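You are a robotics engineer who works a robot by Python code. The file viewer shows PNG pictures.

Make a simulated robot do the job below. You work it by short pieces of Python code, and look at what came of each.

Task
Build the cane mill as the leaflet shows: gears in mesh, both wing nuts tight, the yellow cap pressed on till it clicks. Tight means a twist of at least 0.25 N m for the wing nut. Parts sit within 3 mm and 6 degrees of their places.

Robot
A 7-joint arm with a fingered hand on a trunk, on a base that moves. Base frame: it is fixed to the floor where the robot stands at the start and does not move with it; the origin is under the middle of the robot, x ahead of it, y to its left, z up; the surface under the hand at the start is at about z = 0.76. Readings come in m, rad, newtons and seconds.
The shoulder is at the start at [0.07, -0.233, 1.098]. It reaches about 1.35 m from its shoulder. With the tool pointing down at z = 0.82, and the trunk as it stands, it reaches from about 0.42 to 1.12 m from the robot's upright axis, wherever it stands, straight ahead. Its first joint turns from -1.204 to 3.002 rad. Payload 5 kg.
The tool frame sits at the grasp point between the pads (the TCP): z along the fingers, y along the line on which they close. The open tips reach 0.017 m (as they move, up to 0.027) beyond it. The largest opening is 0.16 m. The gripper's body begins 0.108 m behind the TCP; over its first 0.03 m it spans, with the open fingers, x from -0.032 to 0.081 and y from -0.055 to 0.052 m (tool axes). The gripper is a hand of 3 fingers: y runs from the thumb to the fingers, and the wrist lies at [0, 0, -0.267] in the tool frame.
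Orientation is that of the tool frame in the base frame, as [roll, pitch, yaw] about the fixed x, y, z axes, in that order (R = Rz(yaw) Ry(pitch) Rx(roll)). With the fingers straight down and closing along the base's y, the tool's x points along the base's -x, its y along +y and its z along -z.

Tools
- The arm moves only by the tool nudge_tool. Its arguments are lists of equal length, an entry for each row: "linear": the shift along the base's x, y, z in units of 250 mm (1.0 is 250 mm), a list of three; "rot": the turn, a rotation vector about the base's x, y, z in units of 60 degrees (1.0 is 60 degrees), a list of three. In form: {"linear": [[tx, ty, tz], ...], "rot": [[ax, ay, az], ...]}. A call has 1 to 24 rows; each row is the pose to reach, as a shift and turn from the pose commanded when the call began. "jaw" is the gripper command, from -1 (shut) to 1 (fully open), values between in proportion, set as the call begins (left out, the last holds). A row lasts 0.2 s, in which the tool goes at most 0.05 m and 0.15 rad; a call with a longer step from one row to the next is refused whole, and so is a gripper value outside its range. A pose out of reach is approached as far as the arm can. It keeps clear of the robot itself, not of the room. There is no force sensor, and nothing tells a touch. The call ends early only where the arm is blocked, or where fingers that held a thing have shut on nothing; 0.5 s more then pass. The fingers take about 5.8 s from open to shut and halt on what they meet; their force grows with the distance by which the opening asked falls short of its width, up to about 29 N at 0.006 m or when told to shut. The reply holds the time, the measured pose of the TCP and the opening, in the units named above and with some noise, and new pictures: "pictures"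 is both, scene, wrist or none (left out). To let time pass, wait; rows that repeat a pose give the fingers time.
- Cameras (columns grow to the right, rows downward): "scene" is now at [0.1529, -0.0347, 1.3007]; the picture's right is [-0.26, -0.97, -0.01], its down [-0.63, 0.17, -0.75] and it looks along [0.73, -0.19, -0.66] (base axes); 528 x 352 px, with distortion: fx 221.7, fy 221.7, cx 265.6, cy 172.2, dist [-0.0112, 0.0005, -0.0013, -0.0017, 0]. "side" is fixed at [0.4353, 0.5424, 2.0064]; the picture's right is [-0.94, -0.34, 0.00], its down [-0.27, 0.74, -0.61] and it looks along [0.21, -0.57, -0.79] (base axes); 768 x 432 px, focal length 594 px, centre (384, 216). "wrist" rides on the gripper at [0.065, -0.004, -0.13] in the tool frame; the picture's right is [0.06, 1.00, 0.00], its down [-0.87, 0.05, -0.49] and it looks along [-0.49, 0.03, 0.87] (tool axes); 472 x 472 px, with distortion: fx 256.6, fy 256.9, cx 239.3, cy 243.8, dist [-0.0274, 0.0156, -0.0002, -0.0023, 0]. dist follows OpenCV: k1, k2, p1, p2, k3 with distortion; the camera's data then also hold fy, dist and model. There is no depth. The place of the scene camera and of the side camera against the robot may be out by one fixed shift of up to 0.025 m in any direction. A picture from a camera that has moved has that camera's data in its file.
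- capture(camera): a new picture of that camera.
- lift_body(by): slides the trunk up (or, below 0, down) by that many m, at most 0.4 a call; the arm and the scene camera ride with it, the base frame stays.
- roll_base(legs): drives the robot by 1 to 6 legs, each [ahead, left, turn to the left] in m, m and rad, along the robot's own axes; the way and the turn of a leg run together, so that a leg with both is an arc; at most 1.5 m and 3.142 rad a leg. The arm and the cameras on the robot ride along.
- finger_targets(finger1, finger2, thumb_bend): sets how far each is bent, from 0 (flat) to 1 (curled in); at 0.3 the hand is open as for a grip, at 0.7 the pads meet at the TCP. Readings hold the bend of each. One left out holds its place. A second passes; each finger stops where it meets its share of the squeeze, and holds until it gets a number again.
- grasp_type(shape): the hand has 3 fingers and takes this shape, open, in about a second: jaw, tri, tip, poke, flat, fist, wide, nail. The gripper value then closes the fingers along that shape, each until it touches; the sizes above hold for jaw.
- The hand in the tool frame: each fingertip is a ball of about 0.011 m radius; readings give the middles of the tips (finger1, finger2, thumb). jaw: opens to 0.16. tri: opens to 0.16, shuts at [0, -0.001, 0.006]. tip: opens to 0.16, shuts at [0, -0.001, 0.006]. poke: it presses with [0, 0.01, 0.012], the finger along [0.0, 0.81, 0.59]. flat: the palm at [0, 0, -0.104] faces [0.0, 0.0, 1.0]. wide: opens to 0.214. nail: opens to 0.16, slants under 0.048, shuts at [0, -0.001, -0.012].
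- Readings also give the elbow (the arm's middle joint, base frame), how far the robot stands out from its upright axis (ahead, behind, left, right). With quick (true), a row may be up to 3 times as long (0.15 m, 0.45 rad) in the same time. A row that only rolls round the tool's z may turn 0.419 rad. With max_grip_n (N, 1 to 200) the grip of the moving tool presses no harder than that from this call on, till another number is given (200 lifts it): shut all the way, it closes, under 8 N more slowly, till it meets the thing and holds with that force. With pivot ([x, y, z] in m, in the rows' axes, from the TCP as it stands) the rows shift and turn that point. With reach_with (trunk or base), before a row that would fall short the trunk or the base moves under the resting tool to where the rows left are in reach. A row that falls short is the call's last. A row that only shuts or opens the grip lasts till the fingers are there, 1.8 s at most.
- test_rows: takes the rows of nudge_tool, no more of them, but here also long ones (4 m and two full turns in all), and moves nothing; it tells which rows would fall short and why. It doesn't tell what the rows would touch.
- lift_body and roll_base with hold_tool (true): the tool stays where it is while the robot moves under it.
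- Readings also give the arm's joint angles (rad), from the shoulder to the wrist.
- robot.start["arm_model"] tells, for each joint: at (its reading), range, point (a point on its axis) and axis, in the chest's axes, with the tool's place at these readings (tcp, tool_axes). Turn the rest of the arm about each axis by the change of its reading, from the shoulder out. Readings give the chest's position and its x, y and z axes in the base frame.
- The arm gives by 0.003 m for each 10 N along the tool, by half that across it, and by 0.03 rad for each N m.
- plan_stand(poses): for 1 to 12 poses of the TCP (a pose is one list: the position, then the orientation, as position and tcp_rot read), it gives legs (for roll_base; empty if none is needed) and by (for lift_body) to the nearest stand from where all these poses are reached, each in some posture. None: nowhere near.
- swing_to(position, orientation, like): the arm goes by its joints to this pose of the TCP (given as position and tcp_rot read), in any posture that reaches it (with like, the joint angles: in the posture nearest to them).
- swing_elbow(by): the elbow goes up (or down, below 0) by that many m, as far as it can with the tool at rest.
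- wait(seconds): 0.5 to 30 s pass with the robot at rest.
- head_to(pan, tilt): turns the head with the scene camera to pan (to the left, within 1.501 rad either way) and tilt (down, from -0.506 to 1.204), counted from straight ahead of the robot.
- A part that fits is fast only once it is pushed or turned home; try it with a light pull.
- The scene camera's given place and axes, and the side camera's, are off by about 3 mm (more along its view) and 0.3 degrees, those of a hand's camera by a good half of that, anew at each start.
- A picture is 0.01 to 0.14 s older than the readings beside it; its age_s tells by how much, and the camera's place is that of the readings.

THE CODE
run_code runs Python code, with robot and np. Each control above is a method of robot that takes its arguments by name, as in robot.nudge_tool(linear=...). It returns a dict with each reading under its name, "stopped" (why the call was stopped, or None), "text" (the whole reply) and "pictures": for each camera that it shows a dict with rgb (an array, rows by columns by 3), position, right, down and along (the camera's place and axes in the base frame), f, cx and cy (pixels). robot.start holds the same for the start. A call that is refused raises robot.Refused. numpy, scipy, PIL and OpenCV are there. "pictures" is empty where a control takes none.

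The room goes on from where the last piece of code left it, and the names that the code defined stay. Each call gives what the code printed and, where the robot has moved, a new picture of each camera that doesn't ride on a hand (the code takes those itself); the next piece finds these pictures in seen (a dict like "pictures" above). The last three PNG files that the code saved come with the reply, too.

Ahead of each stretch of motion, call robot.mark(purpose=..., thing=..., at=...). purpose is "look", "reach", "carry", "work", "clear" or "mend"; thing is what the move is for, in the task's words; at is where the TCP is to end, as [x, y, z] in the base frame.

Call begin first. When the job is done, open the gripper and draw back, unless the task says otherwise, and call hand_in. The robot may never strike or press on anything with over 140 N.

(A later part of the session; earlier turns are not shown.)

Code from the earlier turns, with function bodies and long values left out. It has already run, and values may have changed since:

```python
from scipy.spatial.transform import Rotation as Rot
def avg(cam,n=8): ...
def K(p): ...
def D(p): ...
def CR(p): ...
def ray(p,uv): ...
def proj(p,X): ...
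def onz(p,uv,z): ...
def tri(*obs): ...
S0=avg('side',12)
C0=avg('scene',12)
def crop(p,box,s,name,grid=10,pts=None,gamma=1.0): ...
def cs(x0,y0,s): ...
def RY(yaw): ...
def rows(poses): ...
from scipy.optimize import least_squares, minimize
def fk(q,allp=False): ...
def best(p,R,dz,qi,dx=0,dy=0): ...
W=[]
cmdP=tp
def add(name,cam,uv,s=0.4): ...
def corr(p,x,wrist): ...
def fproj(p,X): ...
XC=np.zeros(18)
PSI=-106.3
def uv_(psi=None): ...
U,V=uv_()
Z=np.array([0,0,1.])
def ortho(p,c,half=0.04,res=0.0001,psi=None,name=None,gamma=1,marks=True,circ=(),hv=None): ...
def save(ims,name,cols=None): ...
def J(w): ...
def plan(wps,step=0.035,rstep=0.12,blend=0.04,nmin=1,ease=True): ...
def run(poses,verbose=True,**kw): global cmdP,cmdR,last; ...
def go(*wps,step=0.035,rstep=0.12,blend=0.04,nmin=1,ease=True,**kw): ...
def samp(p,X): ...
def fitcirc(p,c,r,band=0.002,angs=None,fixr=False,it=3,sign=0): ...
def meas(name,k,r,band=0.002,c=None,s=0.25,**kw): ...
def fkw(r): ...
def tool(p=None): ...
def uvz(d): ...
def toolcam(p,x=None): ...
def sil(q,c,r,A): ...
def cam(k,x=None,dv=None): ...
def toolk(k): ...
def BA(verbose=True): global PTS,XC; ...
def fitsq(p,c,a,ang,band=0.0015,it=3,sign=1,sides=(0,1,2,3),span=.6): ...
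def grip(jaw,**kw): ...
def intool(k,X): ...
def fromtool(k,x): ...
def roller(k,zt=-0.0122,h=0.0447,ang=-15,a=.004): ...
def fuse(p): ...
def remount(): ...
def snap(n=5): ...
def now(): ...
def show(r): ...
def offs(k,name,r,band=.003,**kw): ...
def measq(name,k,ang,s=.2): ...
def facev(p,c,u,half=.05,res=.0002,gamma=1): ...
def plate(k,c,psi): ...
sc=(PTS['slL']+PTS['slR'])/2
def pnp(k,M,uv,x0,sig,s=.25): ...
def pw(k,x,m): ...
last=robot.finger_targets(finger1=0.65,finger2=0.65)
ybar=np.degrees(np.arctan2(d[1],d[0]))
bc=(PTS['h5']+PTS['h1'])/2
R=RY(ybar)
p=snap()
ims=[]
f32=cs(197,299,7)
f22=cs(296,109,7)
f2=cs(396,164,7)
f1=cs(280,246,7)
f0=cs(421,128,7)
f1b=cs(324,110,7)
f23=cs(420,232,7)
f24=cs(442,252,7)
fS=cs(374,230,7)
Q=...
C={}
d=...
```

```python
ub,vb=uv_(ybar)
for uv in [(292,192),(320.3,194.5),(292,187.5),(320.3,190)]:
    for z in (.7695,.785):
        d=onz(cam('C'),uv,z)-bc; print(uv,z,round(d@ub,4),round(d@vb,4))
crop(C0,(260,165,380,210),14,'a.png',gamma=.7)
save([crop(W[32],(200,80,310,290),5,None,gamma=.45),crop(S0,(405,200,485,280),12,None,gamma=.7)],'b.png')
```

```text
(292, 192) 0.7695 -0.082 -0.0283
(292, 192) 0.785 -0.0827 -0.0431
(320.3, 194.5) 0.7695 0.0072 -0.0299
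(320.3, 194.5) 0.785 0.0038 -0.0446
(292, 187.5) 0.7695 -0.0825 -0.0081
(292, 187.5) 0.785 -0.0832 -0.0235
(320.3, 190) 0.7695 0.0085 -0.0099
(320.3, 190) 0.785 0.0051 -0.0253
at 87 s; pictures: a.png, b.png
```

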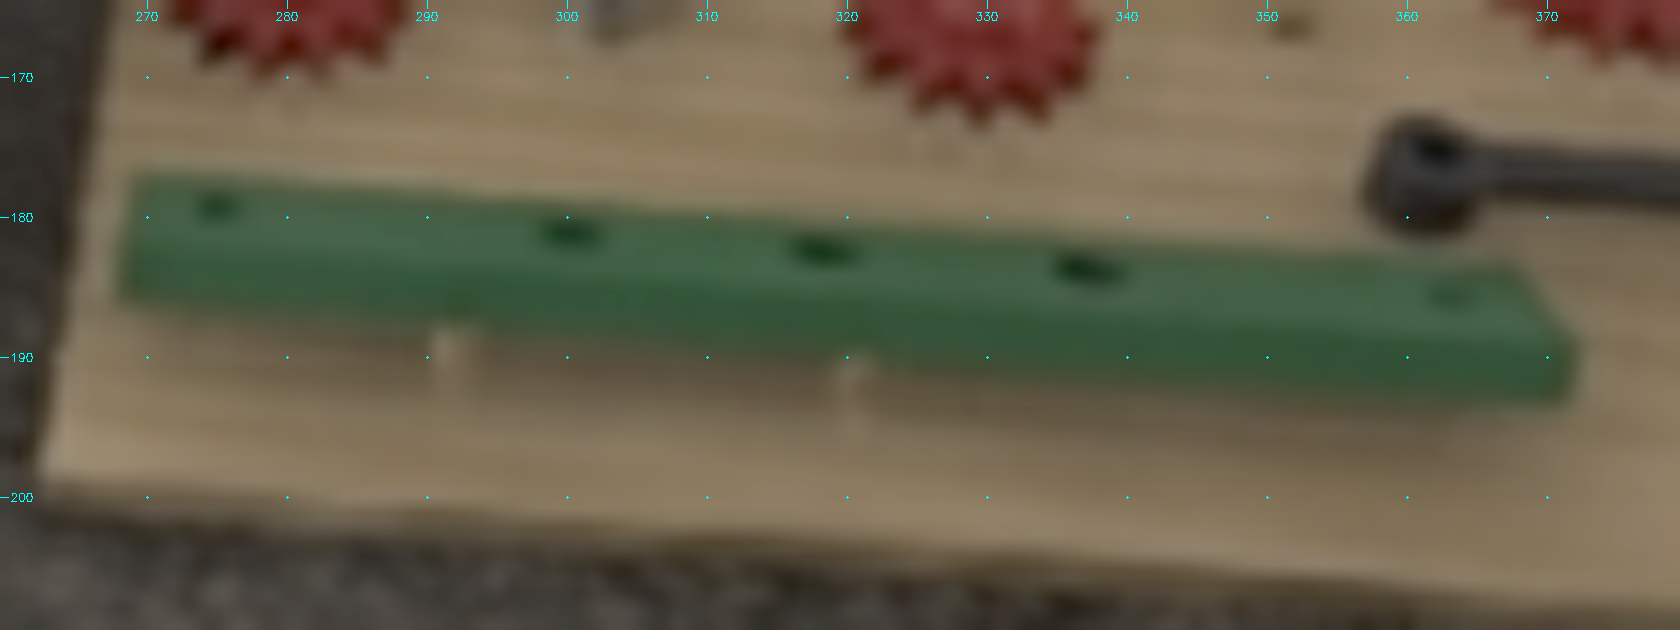

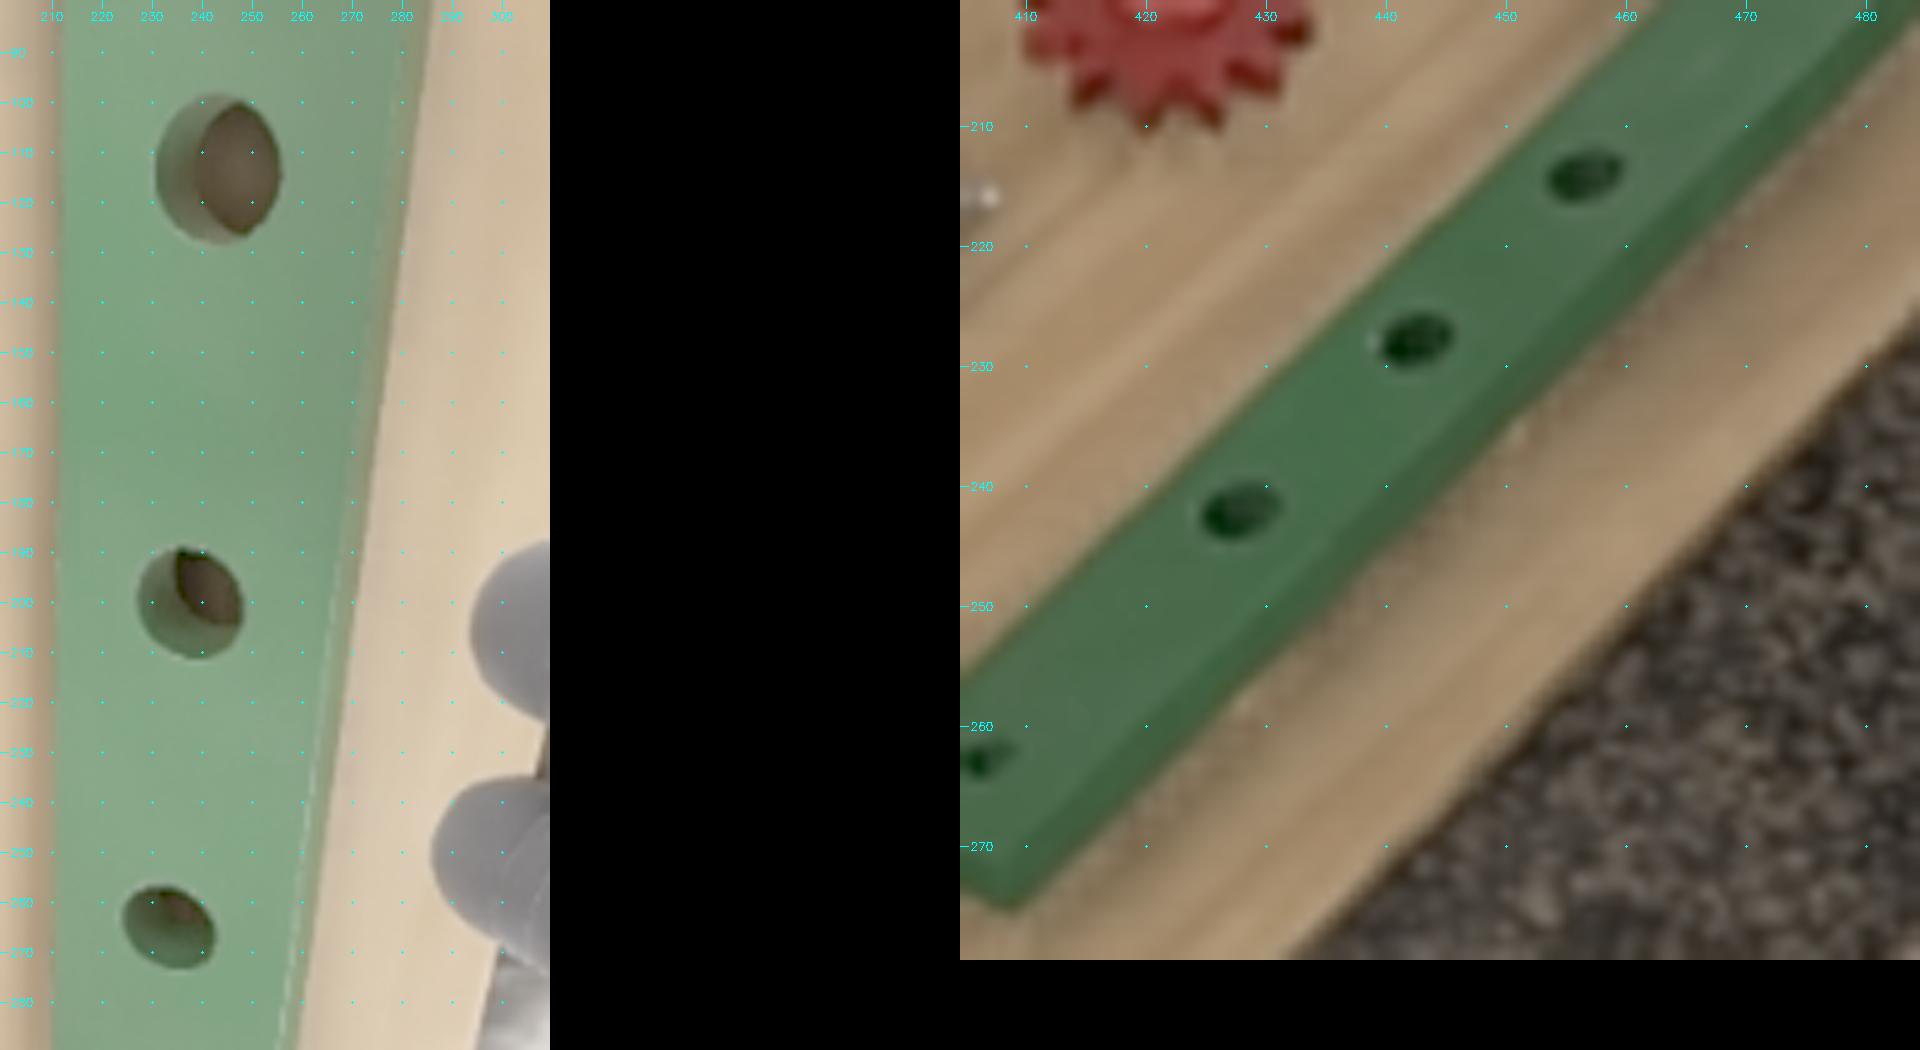

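```python
al=15.5; R=Rot.from_rotvec(-np.radians(al)*ub)*RY(ybar)
th=bc+0.036*vb; th[2]=0.7820
g=th-R.apply([0,-0.038,0.005]); print(g)
ps=plan([(g-R.apply([0,0,.03]),R),(g,R)],step=.012,rstep=.06,blend=.008); print(len(ps),robot.test_rows(**rows(ps))['text'])
run(ps,jaw=J(0.053))
p=snap(); print([fromtool(-1,t) for t in last['fingertips']])
crop(p,(120,60,360,400),3.5,'a.png');
```

```text
[ 0.6027 -0.327   0.797 ]
9 every row is in reach
fingertips at the last pose, as now bent (base frame): [[0.558, -0.326, 0.802], [0.569, -0.298, 0.801], [0.641, -0.342, 0.78]]
t 89.1 tool [ 0.6029 -0.3281  0.7999] err uvz mm [1.  0.4 3. ] yaw -111.59 rot err uvz [ 0.46 -0.14 -0.02] w 0.0536 stop None
   q [1.653, 0.885, -2.136, 1.897, -1.136, 0.143, -0.223] tips [[0.0158, 0.0367, 0.0058], [-0.0148, 0.0363, 0.0061], [-0.0004, -0.0379, 0.0039]]
W 33
[array([ 0.5627, -0.3292,  0.8039]), array([ 0.5742, -0.3009,  0.8034]), array([ 0.6361, -0.3409,  0.7863])]
at 89 s; pictures: scene, side, a.png
```

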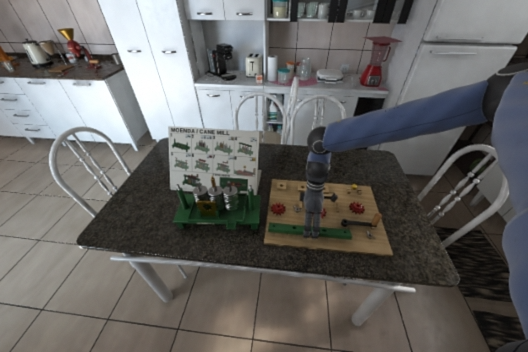

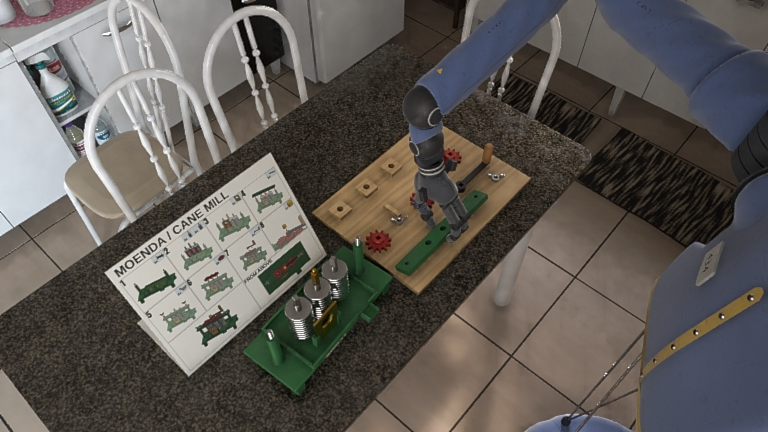

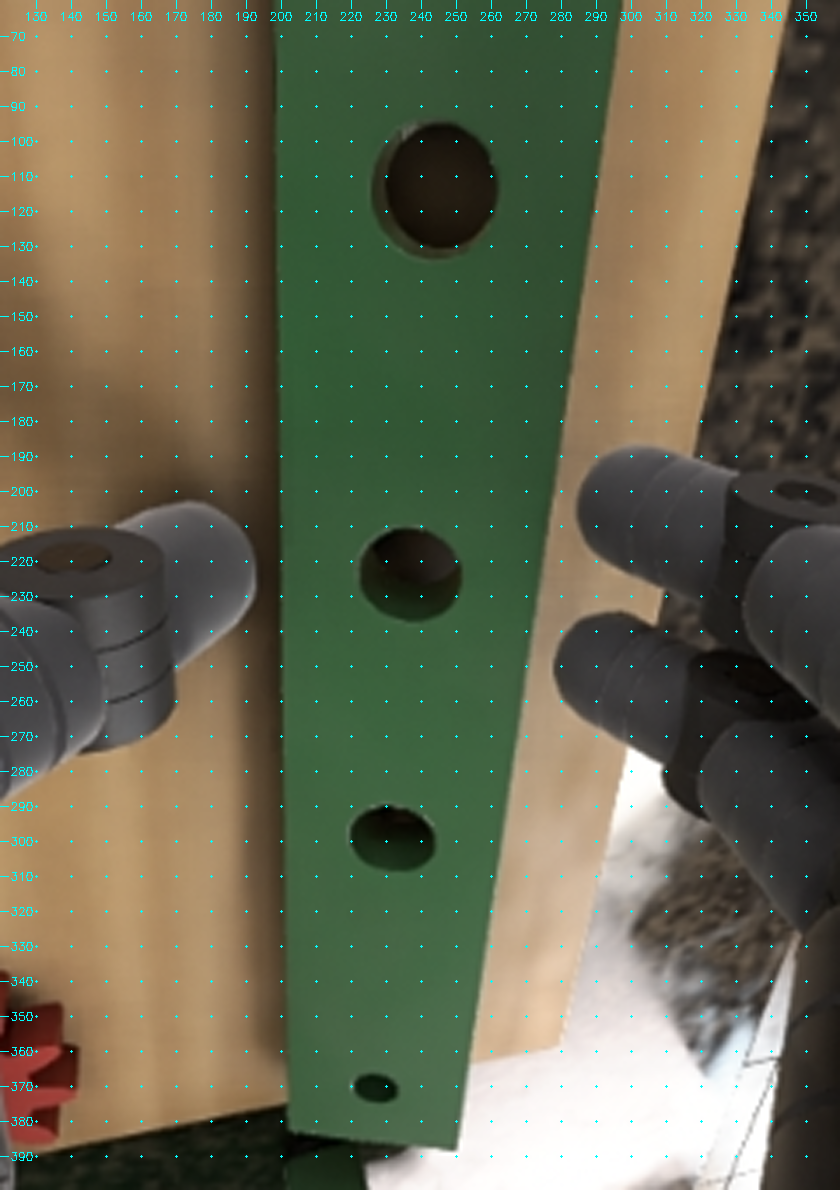

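```python
def barcam(k,x):
    # camera expressed in a frame in which the bar's top face is z=0 and its length runs along U
    q=dict(toolcam(W[k])); Rb=Rot.from_rotvec(x[3:]).as_matrix(); A=np.stack([U,-V,-Z],1)@Rb.T
    q['position']=A@(q['position']-x[:3]); q['right'],q['down'],q['along']=(A@CR(q)).T; return q
def barfit(k,x0,holes=((.058,.0086),(0,.0086),(-.058,.0086),(-.1375,.0058)),it=3,endedge=True):
    x=np.array(x0,float)
    for i in range(it):
        q=barcam(k,x); b=.003 if i==0 else .002; H=[];E=[]
        for u,r in holes:
            c,r,e,n=fitcirc(q,u*U,r,b,sign=1); H.append((u,fproj(q,c)[0]))
        t=np.linspace(-b,b,61)
        def edge(P0,n,kind,val,sc=1):
            X=P0+sc*t[:,None]*n; I=samp(q,X); gI=np.linalg.norm(np.gradient(I,axis=0),axis=1); E.append((kind,val,fproj(q,X[gI.argmax()])[0]))
        for s in (-1,1):
            for u in np.r_[np.linspace(-.155,-.035,25),np.linspace(.032,.085,11)]: edge(u*U+s*.022*V,V,1,s*.022)
        if endedge:
            for v in np.linspace(-.018,.018,13): edge(-.1595*U+v*V,U,0,-.1595,2)
        def f(y):
            q2=barcam(k,y[:6]); r=[((fproj(q2,u*U)[0]-uv)/.15) for u,uv in H]
            for kind,val,uv in E:
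                X=uvz(onz(q2,uv,0)); r.append([(X[kind]-val-(np.sign(val)*y[6] if kind else y[7]))/(.0003 if kind else .0008)])
            return np.concatenate(r+[(y[:6]-x0)/np.array([.01]*3+[.2]*3),[y[6]/.0005,y[7]/.001]])
        s=least_squares(f,np.r_[x,0,0],x_scale=.001,loss='soft_l1'); x=s.x[:6]
    print('bar in tool mm',x[:3]*1e3,'deg',np.degrees(x[3:]),'dw,dl',s.x[6:]*1e3,'hole res',(s.fun[:2*len(H)]*.15).round(2)); return x
xb33=barfit(33,np.r_[intool(33,bc),np.radians([-6.5,0,0])])
go((cmdP+[0,0,-.002]-.0005*ub-.0007*vb,None),step=.004)
p=snap(); print([fromtool(-1,t) for t in last['fingertips']])
xb=barfit(-1,np.r_[intool(-1,bc),xb33[3:]])
ortho(barcam(-1,xb),-.035*U,.135,.00015,hv=.04,name='a.png');
```

```text
bar in tool mm [ 0.9176 -0.411   5.166 ] deg [-4.2775  0.1451  0.0276] dw,dl [-0.4004 -0.244 ] hole res [-1.66  0.   -0.09 -0.11 -0.01  0.26 -0.05 -0.07]
t 90.0 tool [ 0.6034 -0.3276  0.8005] err uvz mm [0.9 1.4 5.5] yaw -111.70 rot err uvz [ 1.11 -0.13 -0.12] w 0.0516 stop None
   q [1.653, 0.885, -2.136, 1.902, -1.134, 0.133, -0.218] tips [[0.0158, 0.0367, 0.0058], [-0.0148, 0.0363, 0.0061], [-0.0003, -0.0374, 0.0054]]
W 34
[array([ 0.5632, -0.3286,  0.804 ]), array([ 0.5748, -0.3002,  0.8036]), array([ 0.6359, -0.3402,  0.7859])]
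bar in tool mm [ 0.3862 -0.0858  6.667 ] deg [-5.1462 -0.1395 -0.0939] dw,dl [-0.2342 -0.1342] hole res [ 0.15 -0.03 -0.22  0.02 -0.11  0.13 -0.2  -0.18]
at 90 s; pictures: scene, side, a.png
```

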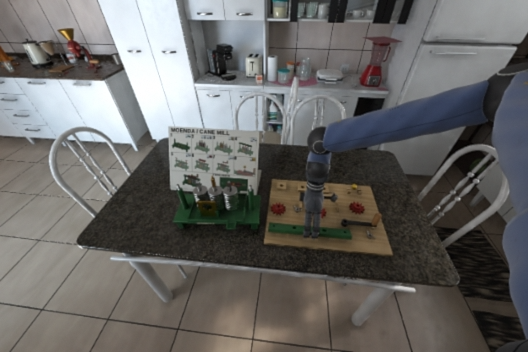

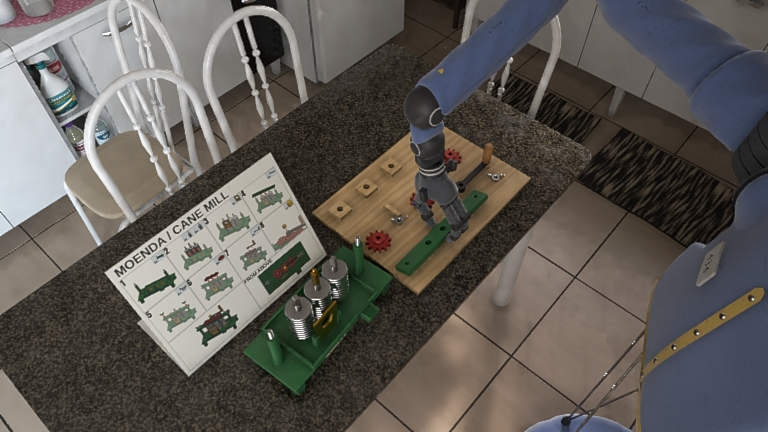

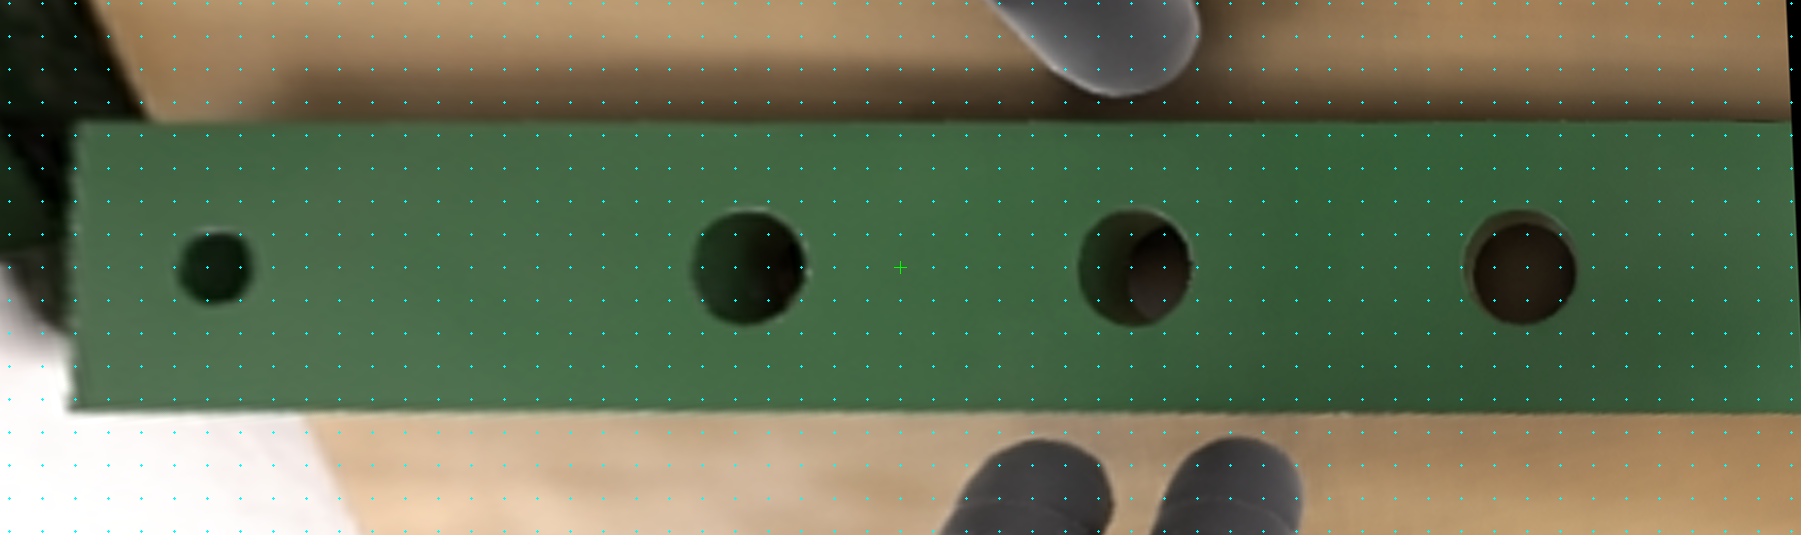

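```python
save([crop(W[33],(0,0,472,472),2,None,grid=20),crop(W[34],(0,0,472,472),2,None,grid=20)],'a.png')
S=avg('side',8); q=corr(S,XC[6:12],0)
tips=[fromtool(-1,t) for t in last['fingertips']]
A=np.radians(np.arange(0,360,15))
crop(S,(385,165,490,255),12,'b.png',gamma=.7,pts=np.concatenate([fproj(q,sil(q,t,r,A)[:,0]) for t,r in zip(tips,(.0105,.0105,.012))]))
print(last['text'])
```

```text
t: 90.0
position: [0.6036, -0.328, 0.8005]
tcp_rot: [2.891, 0.0, -1.95]
grip_width: 0.0516
shape: jaw
bend: [0.57, 0.57, 0.57]
fingertips: [[0.0158, 0.0367, 0.0058], [-0.0148, 0.0363, 0.0061], [-0.0003, -0.0374, 0.0054]]
joint angles: [1.653, 0.885, -2.136, 1.902, -1.134, 0.133, -0.218]
elbow: [0.4511, -0.6493, 1.361]
joints allow a turn about the tool's z of: [3.316, -2.793]
trunk travel left (down, up): [-0.738, 0.202]
robot x, y, heading: [-0.0007, 0.0023, -0.002]
stands out: [0.749, 0.28, 0.28, 0.752]
chest position: [0.0038, -0.0055, 1.3479]
chest axes: [[1.0, -0.0001, -0.0034], [0.0001, 1.0, 0.0045], [0.0034, -0.0045, 1.0]]
head pan, tilt: [-0.262, 0.714]
at 90 s; pictures: a.png, b.png
```

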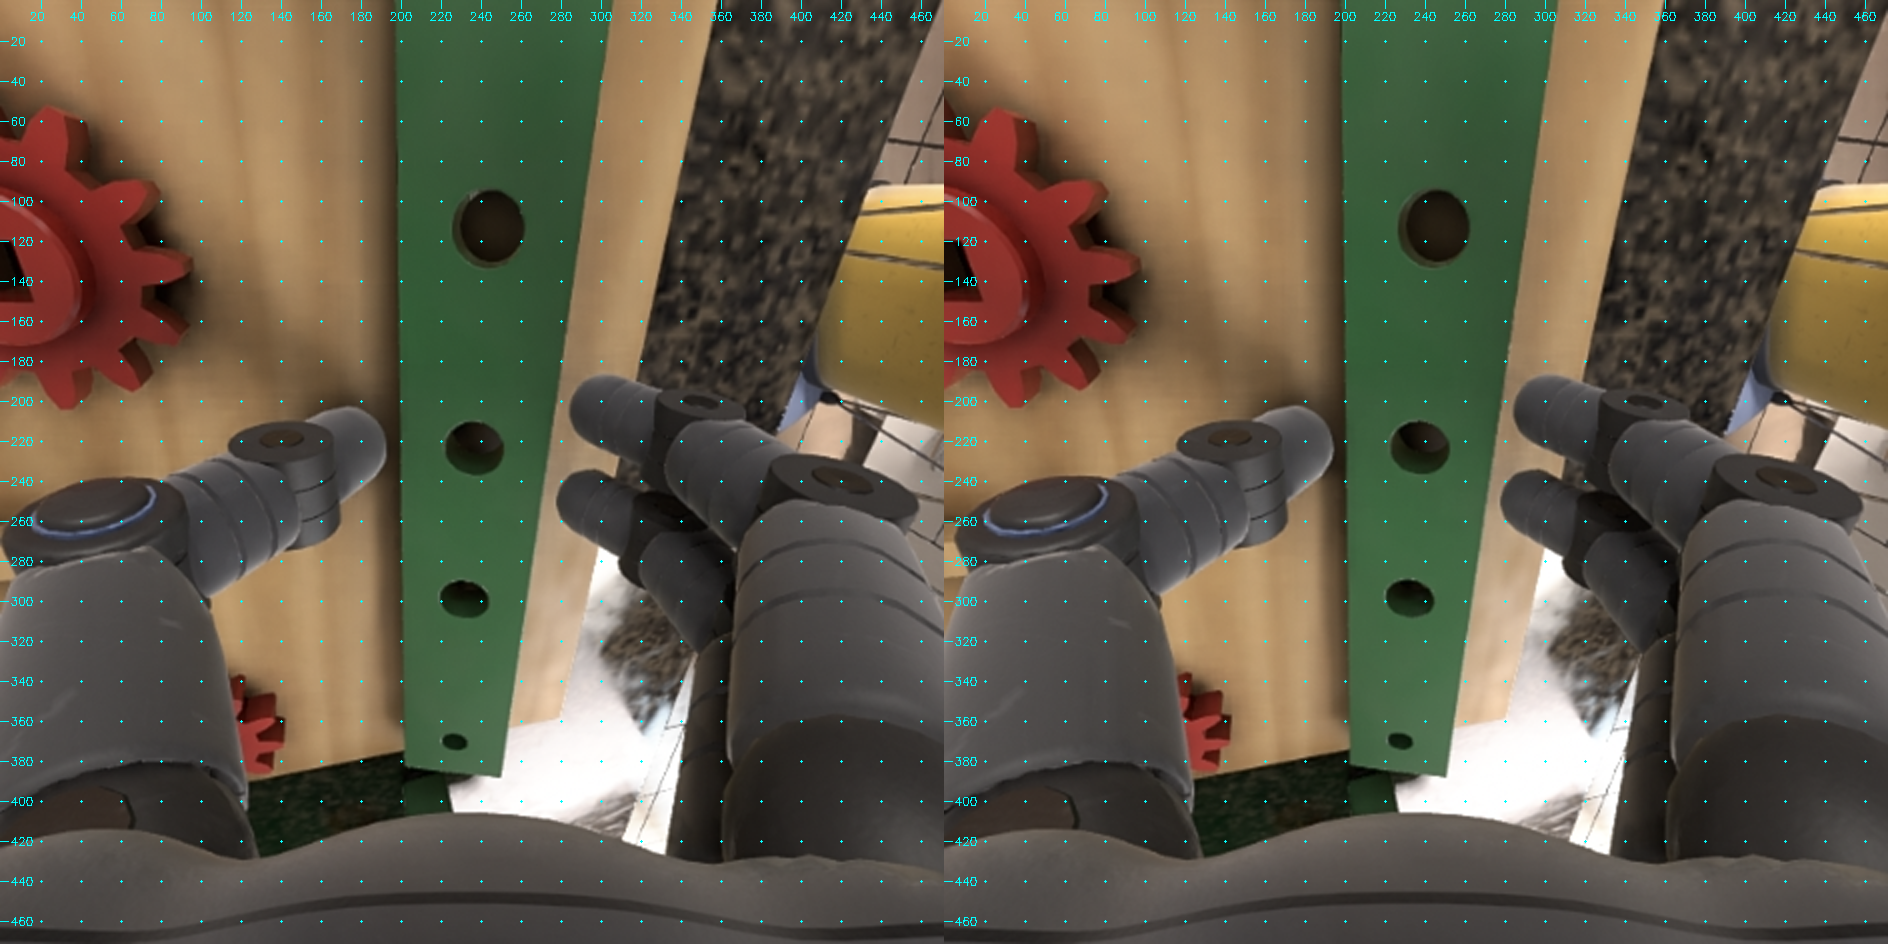

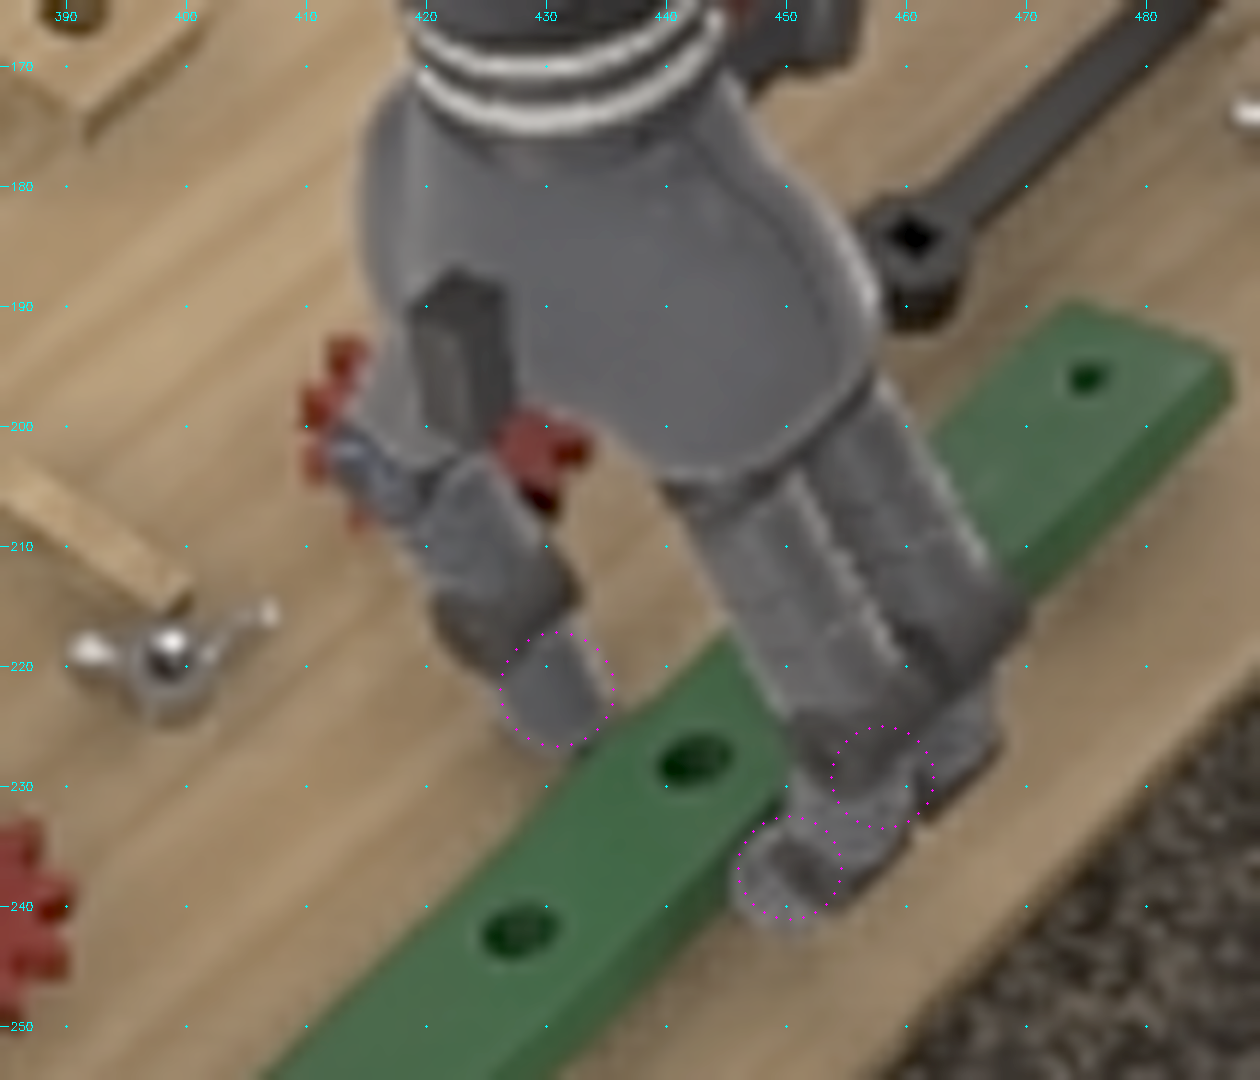

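```python
al=10; R=Rot.from_rotvec(-np.radians(al)*ub)*RY(ybar)
th=bc+0.0345*vb; th[2]=0.7852
g=th-R.apply([0,-0.038,0.005]); print(g)
go((g,R),step=.004,rstep=.05)
p=snap(); T=[fromtool(-1,t)-bc for t in last['fingertips']]; print([(round(t@ub*1e3,1),round(t@vb*1e3,1),round((t[2]+bc[2])*1e3,1)) for t in T])
xb=barfit(-1,np.r_[intool(-1,bc),np.radians([-11,0,0])])
crop(p,(120,60,360,400),3,'a.png');
```

```text
[ 0.6002 -0.326   0.7967]
t 91.0 tool [ 0.5999 -0.326   0.7979] err uvz mm [ 0.  -0.3  1.2] yaw -111.84 rot err uvz [ 0.    0.2  -0.26] w 0.053 stop None
   q [1.655, 0.906, -2.136, 1.963, -1.115, 0.031, -0.18] tips [[0.0158, 0.0367, 0.0058], [-0.0148, 0.0363, 0.0061], [0.0008, -0.0387, 0.0049]]
W 35
[(np.float64(15.7), np.float64(-39.5), np.float64(798.5)), (np.float64(-14.9), np.float64(-39.0), np.float64(798.3)), (np.float64(1.0), np.float64(34.9), np.float64(786.4))]
bar in tool mm [ 0.2036 -3.1813  4.1885] deg [-10.2376   0.2137  -0.2069] dw,dl [-0.1597 -0.2381] hole res [ 0.2  -0.01 -0.12 -0.01 -0.19  0.11 -0.1  -0.09]
at 91 s; pictures: scene, side, a.png
```

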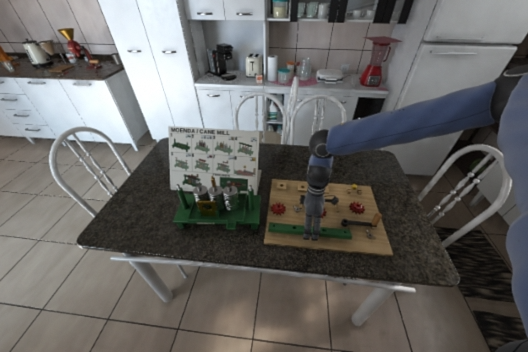

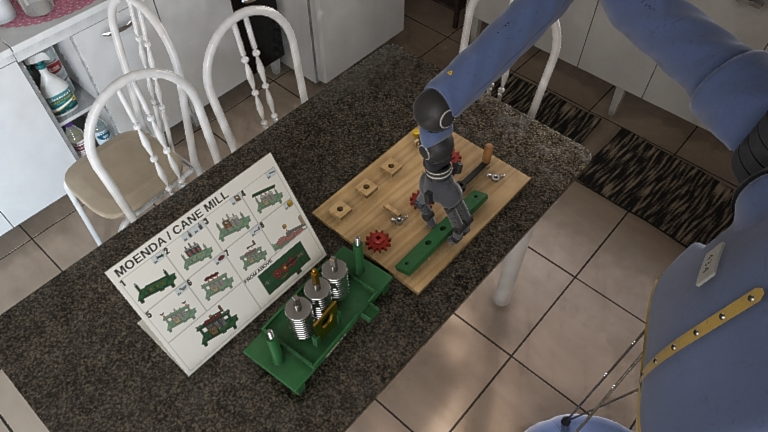

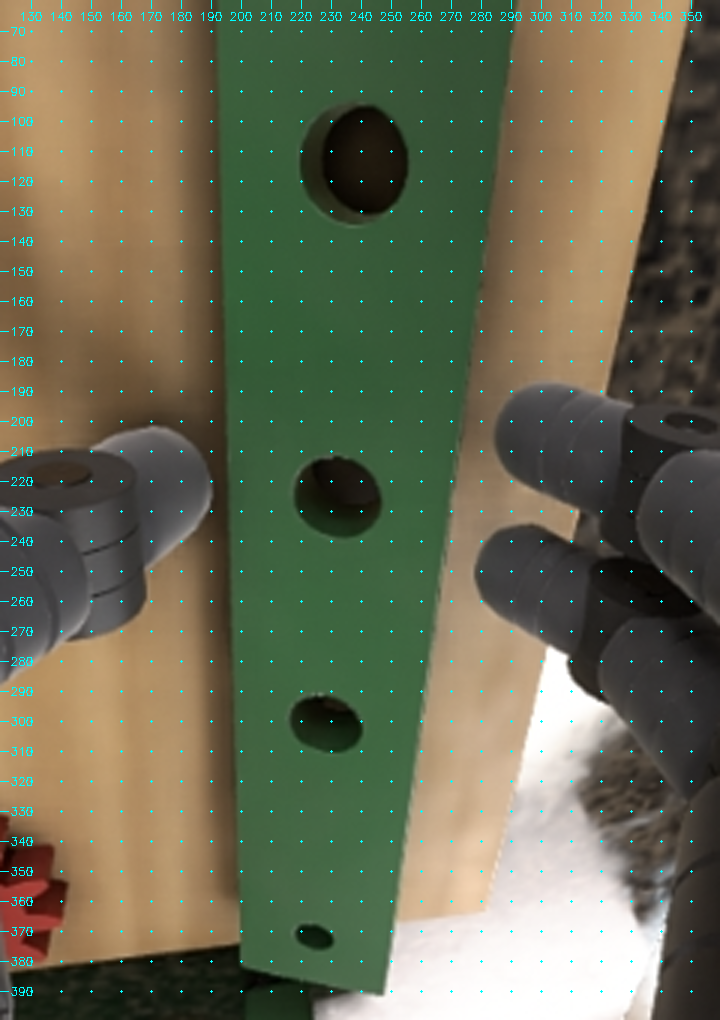

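```python
al=8; R=Rot.from_rotvec(-np.radians(al)*ub)*RY(ybar+.1)
th=bc+0.0355*vb; th[2]=0.7846
g=th-R.apply([0,-0.038,0.005])
run(plan([(g,R)],step=.004,rstep=.05)+[(g,R)]*3,jaw=-1)
p=snap(); T=[fromtool(-1,t)-bc for t in last['fingertips']]; print([(round(t@ub*1e3,1),round(t@vb*1e3,1),round((t[2]+bc[2])*1e3,1)) for t in T])
xb=barfit(-1,np.r_[intool(-1,bc),np.radians([-12,0,0])])
crop(p,(120,60,360,400),3,'a.png');
```

```text
t 92.2 tool [ 0.6011 -0.3277  0.7953] err uvz mm [1.2 0.8 0.4] yaw -111.37 rot err uvz [-0.19  0.08  0.11] w 0.0402 stop None
   q [1.653, 0.908, -2.138, 1.979, -1.112, -0.01, -0.175] tips [[0.0155, 0.0297, 0.0062], [-0.015, 0.0296, 0.0059], [-0.0004, -0.0307, 0.0047]]
W 36
[(np.float64(16.8), np.float64(-30.8), np.float64(793.3)), (np.float64(-13.7), np.float64(-30.8), np.float64(793.7)), (np.float64(0.7), np.float64(29.1), np.float64(786.2))]
bar in tool mm [-0.2829 -1.451   1.6727] deg [-12.3473  -0.0824   0.1402] dw,dl [-0.1158 -0.2375] hole res [ 0.16 -0.03 -0.1   0.02 -0.06  0.11 -0.03 -0.11]
at 92 s; pictures: scene, side, a.png
```

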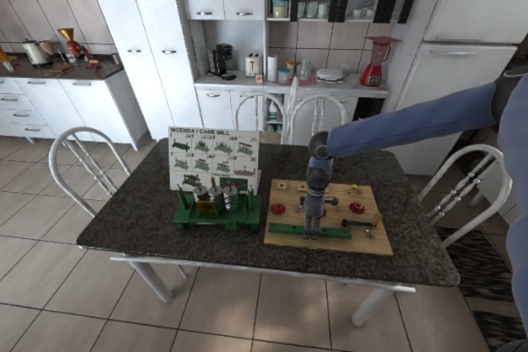

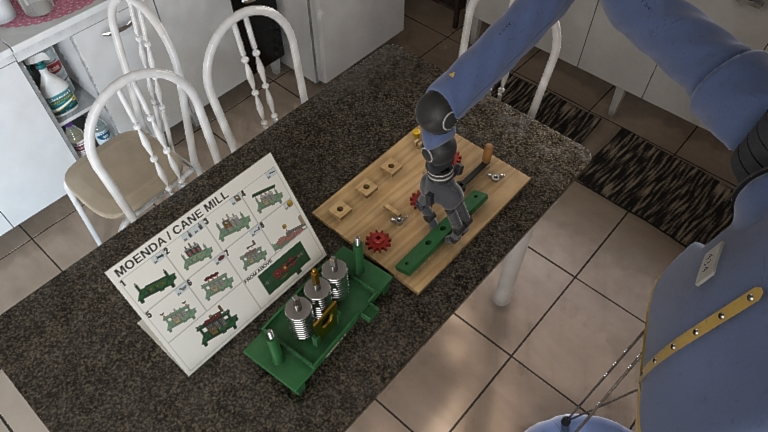

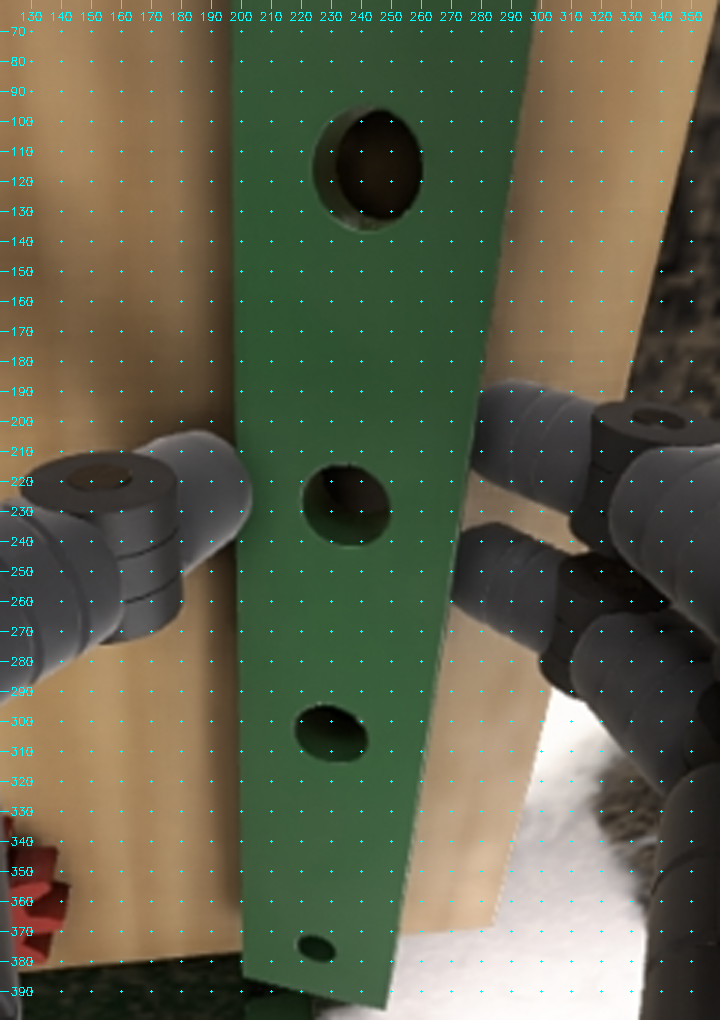

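```python
robot.mark(purpose='carry',thing='top bar',at=[*PTS['b2'][:2],0.935])
go((cmdP+[0,0,.022],None),step=.008)
p=snap()
xb=barfit(-1,xb)
crop(p,(120,60,360,420),3,'a.png');
```

```text
t 93.6 tool [ 0.6004 -0.3254  0.8169] err uvz mm [-0.8 -0.5  0. ] yaw -111.37 rot err uvz [-0.09  0.09  0.1 ] w 0.0398 stop None
   q [1.686, 0.915, -2.136, 2.004, -1.131, 0.007, -0.159] tips [[0.0155, 0.0297, 0.0062], [-0.015, 0.0296, 0.0059], [-0.0004, -0.0307, 0.0047]]
W 37
bar in tool mm [-0.146  -1.3187  1.5408] deg [-11.2077  -0.1781   0.1347] dw,dl [-0.1251  0.0135] hole res [-0.   -0.02  0.18 -0.02 -0.06  0.31 -0.11 -0.17]
at 94 s; pictures: scene, side, a.png
```

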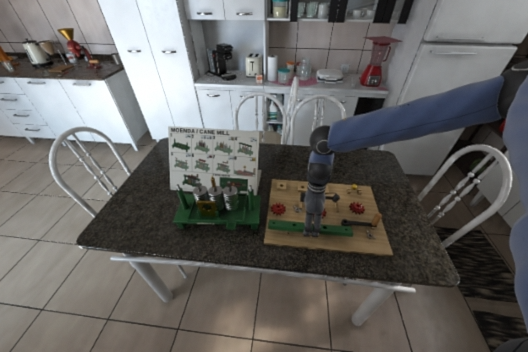

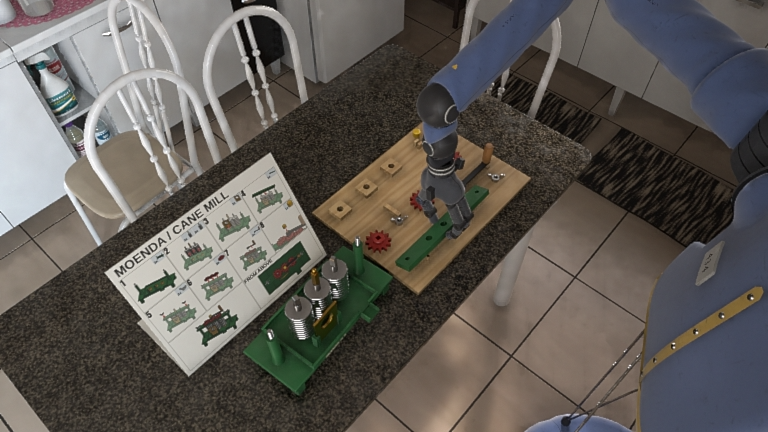

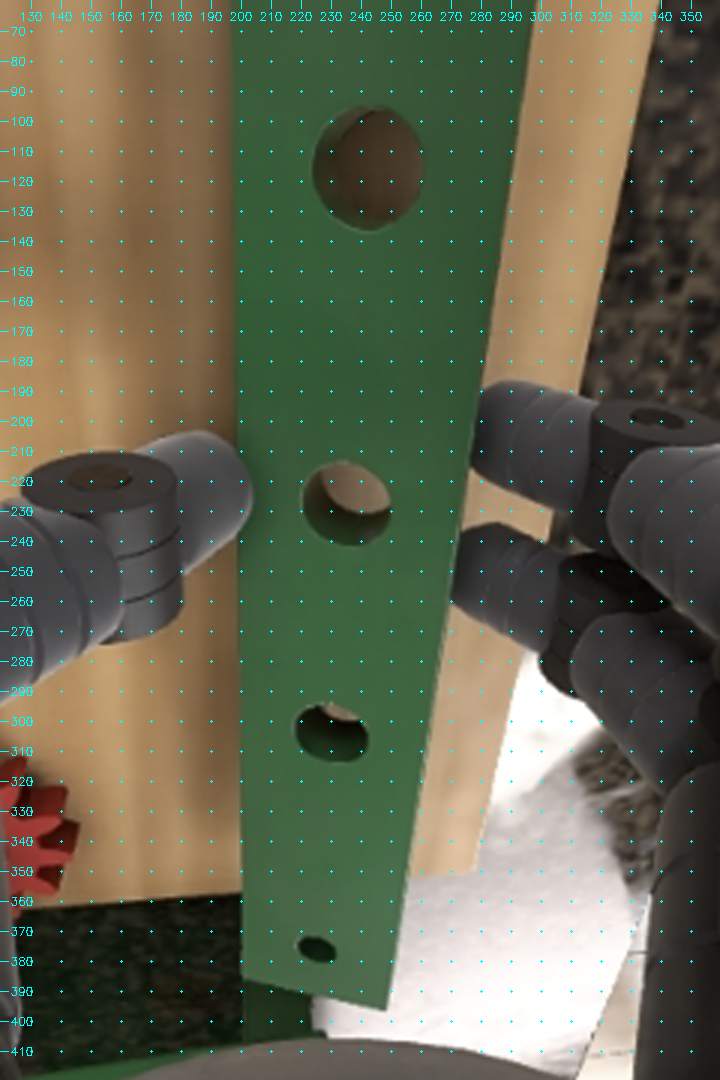

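```python
xb[3]=np.radians(-12.0)
def toolfor(x,pos,Rw):
    R=Rw*Rot.from_rotvec(x[3:]).inv(); return np.array(pos)-R.apply(x[:3]),R
t,R=toolfor(xb,[*PTS['b2'][:2],1.017],RY(PSI))
ps=plan([(cmdP+[0,0,.11],RY(-110)),(t-0.08*V+0.08*U+[0,0,.02],R),(t+[0,0,.015],R),(t,R)],step=.03,rstep=.08,blend=.04)
print(len(ps),robot.test_rows(**rows(ps[:23]+[(t-[0,0,.085],R)]))['text'])
```

```text
20 every row is in reach
fingertips at the last pose, as now bent (base frame): [[0.755, -0.004, 0.921], [0.763, 0.025, 0.921], [0.816, -0.006, 0.935]]
at 94 s; pictures: scene, side
```

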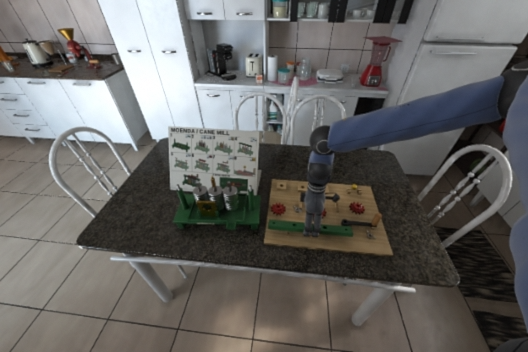

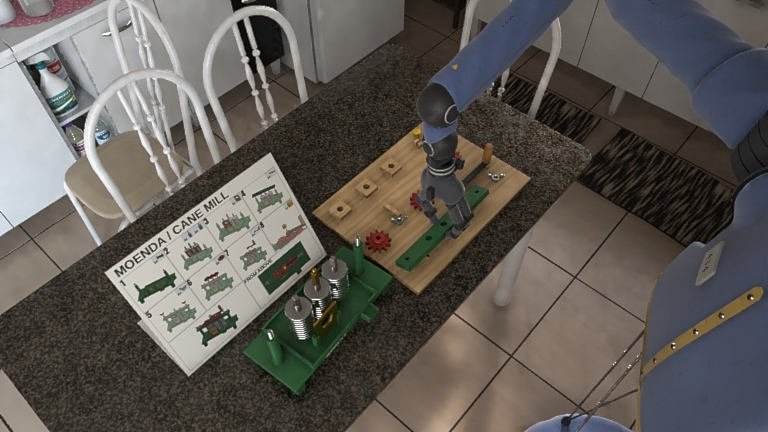

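```python
run(ps)
p=snap(8)
xb1=barfit(-1,xb)
def barw(k,x): 
    for u in (-.1375,0,.1375): print(u,(uvz(pw(k,x,[u,0,.014])-PTS['b2']-u*U)*1e3).round(1)+[0,0,828],end='; ')
    print()
barw(-1,xb1)
q=cam(-1); pts=[PTS['slR'],PTS['slL'],sc+.035*U+[0,0,.048],sc-.035*U+[0,0,.048],PTS['baseFR'],PTS['baseBR'],PTS['b3']+[0,0,.1335],PTS['b2']+[0,0,.163]]
crop(p,(130,0,350,420),3.6,'a.png',pts=fproj(q,pts));
```

```text
t 98.2 tool [0.7847 0.0007 1.0187] err uvz mm [ 2.2 -0.2  0.5] yaw -106.00 rot err uvz [0.03 0.02 0.18] w 0.0398 stop None
   q [1.953, 0.267, -2.049, 1.796, -1.178, 0.068, 0.202] tips [[0.0151, 0.0313, 0.0058], [-0.0151, 0.0311, 0.0055], [0.0, -0.0311, 0.0045]]
W 38
bar in tool mm [-0.1876 -0.9621  1.3504] deg [-10.4318  -0.0877   0.1665] dw,dl [-0.16   -0.2976] hole res [-0.19 -0.1  -0.06  0.16 -0.07  0.13  0.01 -0.5 ]
-0.1375 [   2.2   -0.5 1003.4]; 0 [   2.2   -0.2 1003.6]; 0.1375 [   2.2    0.2 1003.8];
at 98 s; pictures: scene, side, a.png
```

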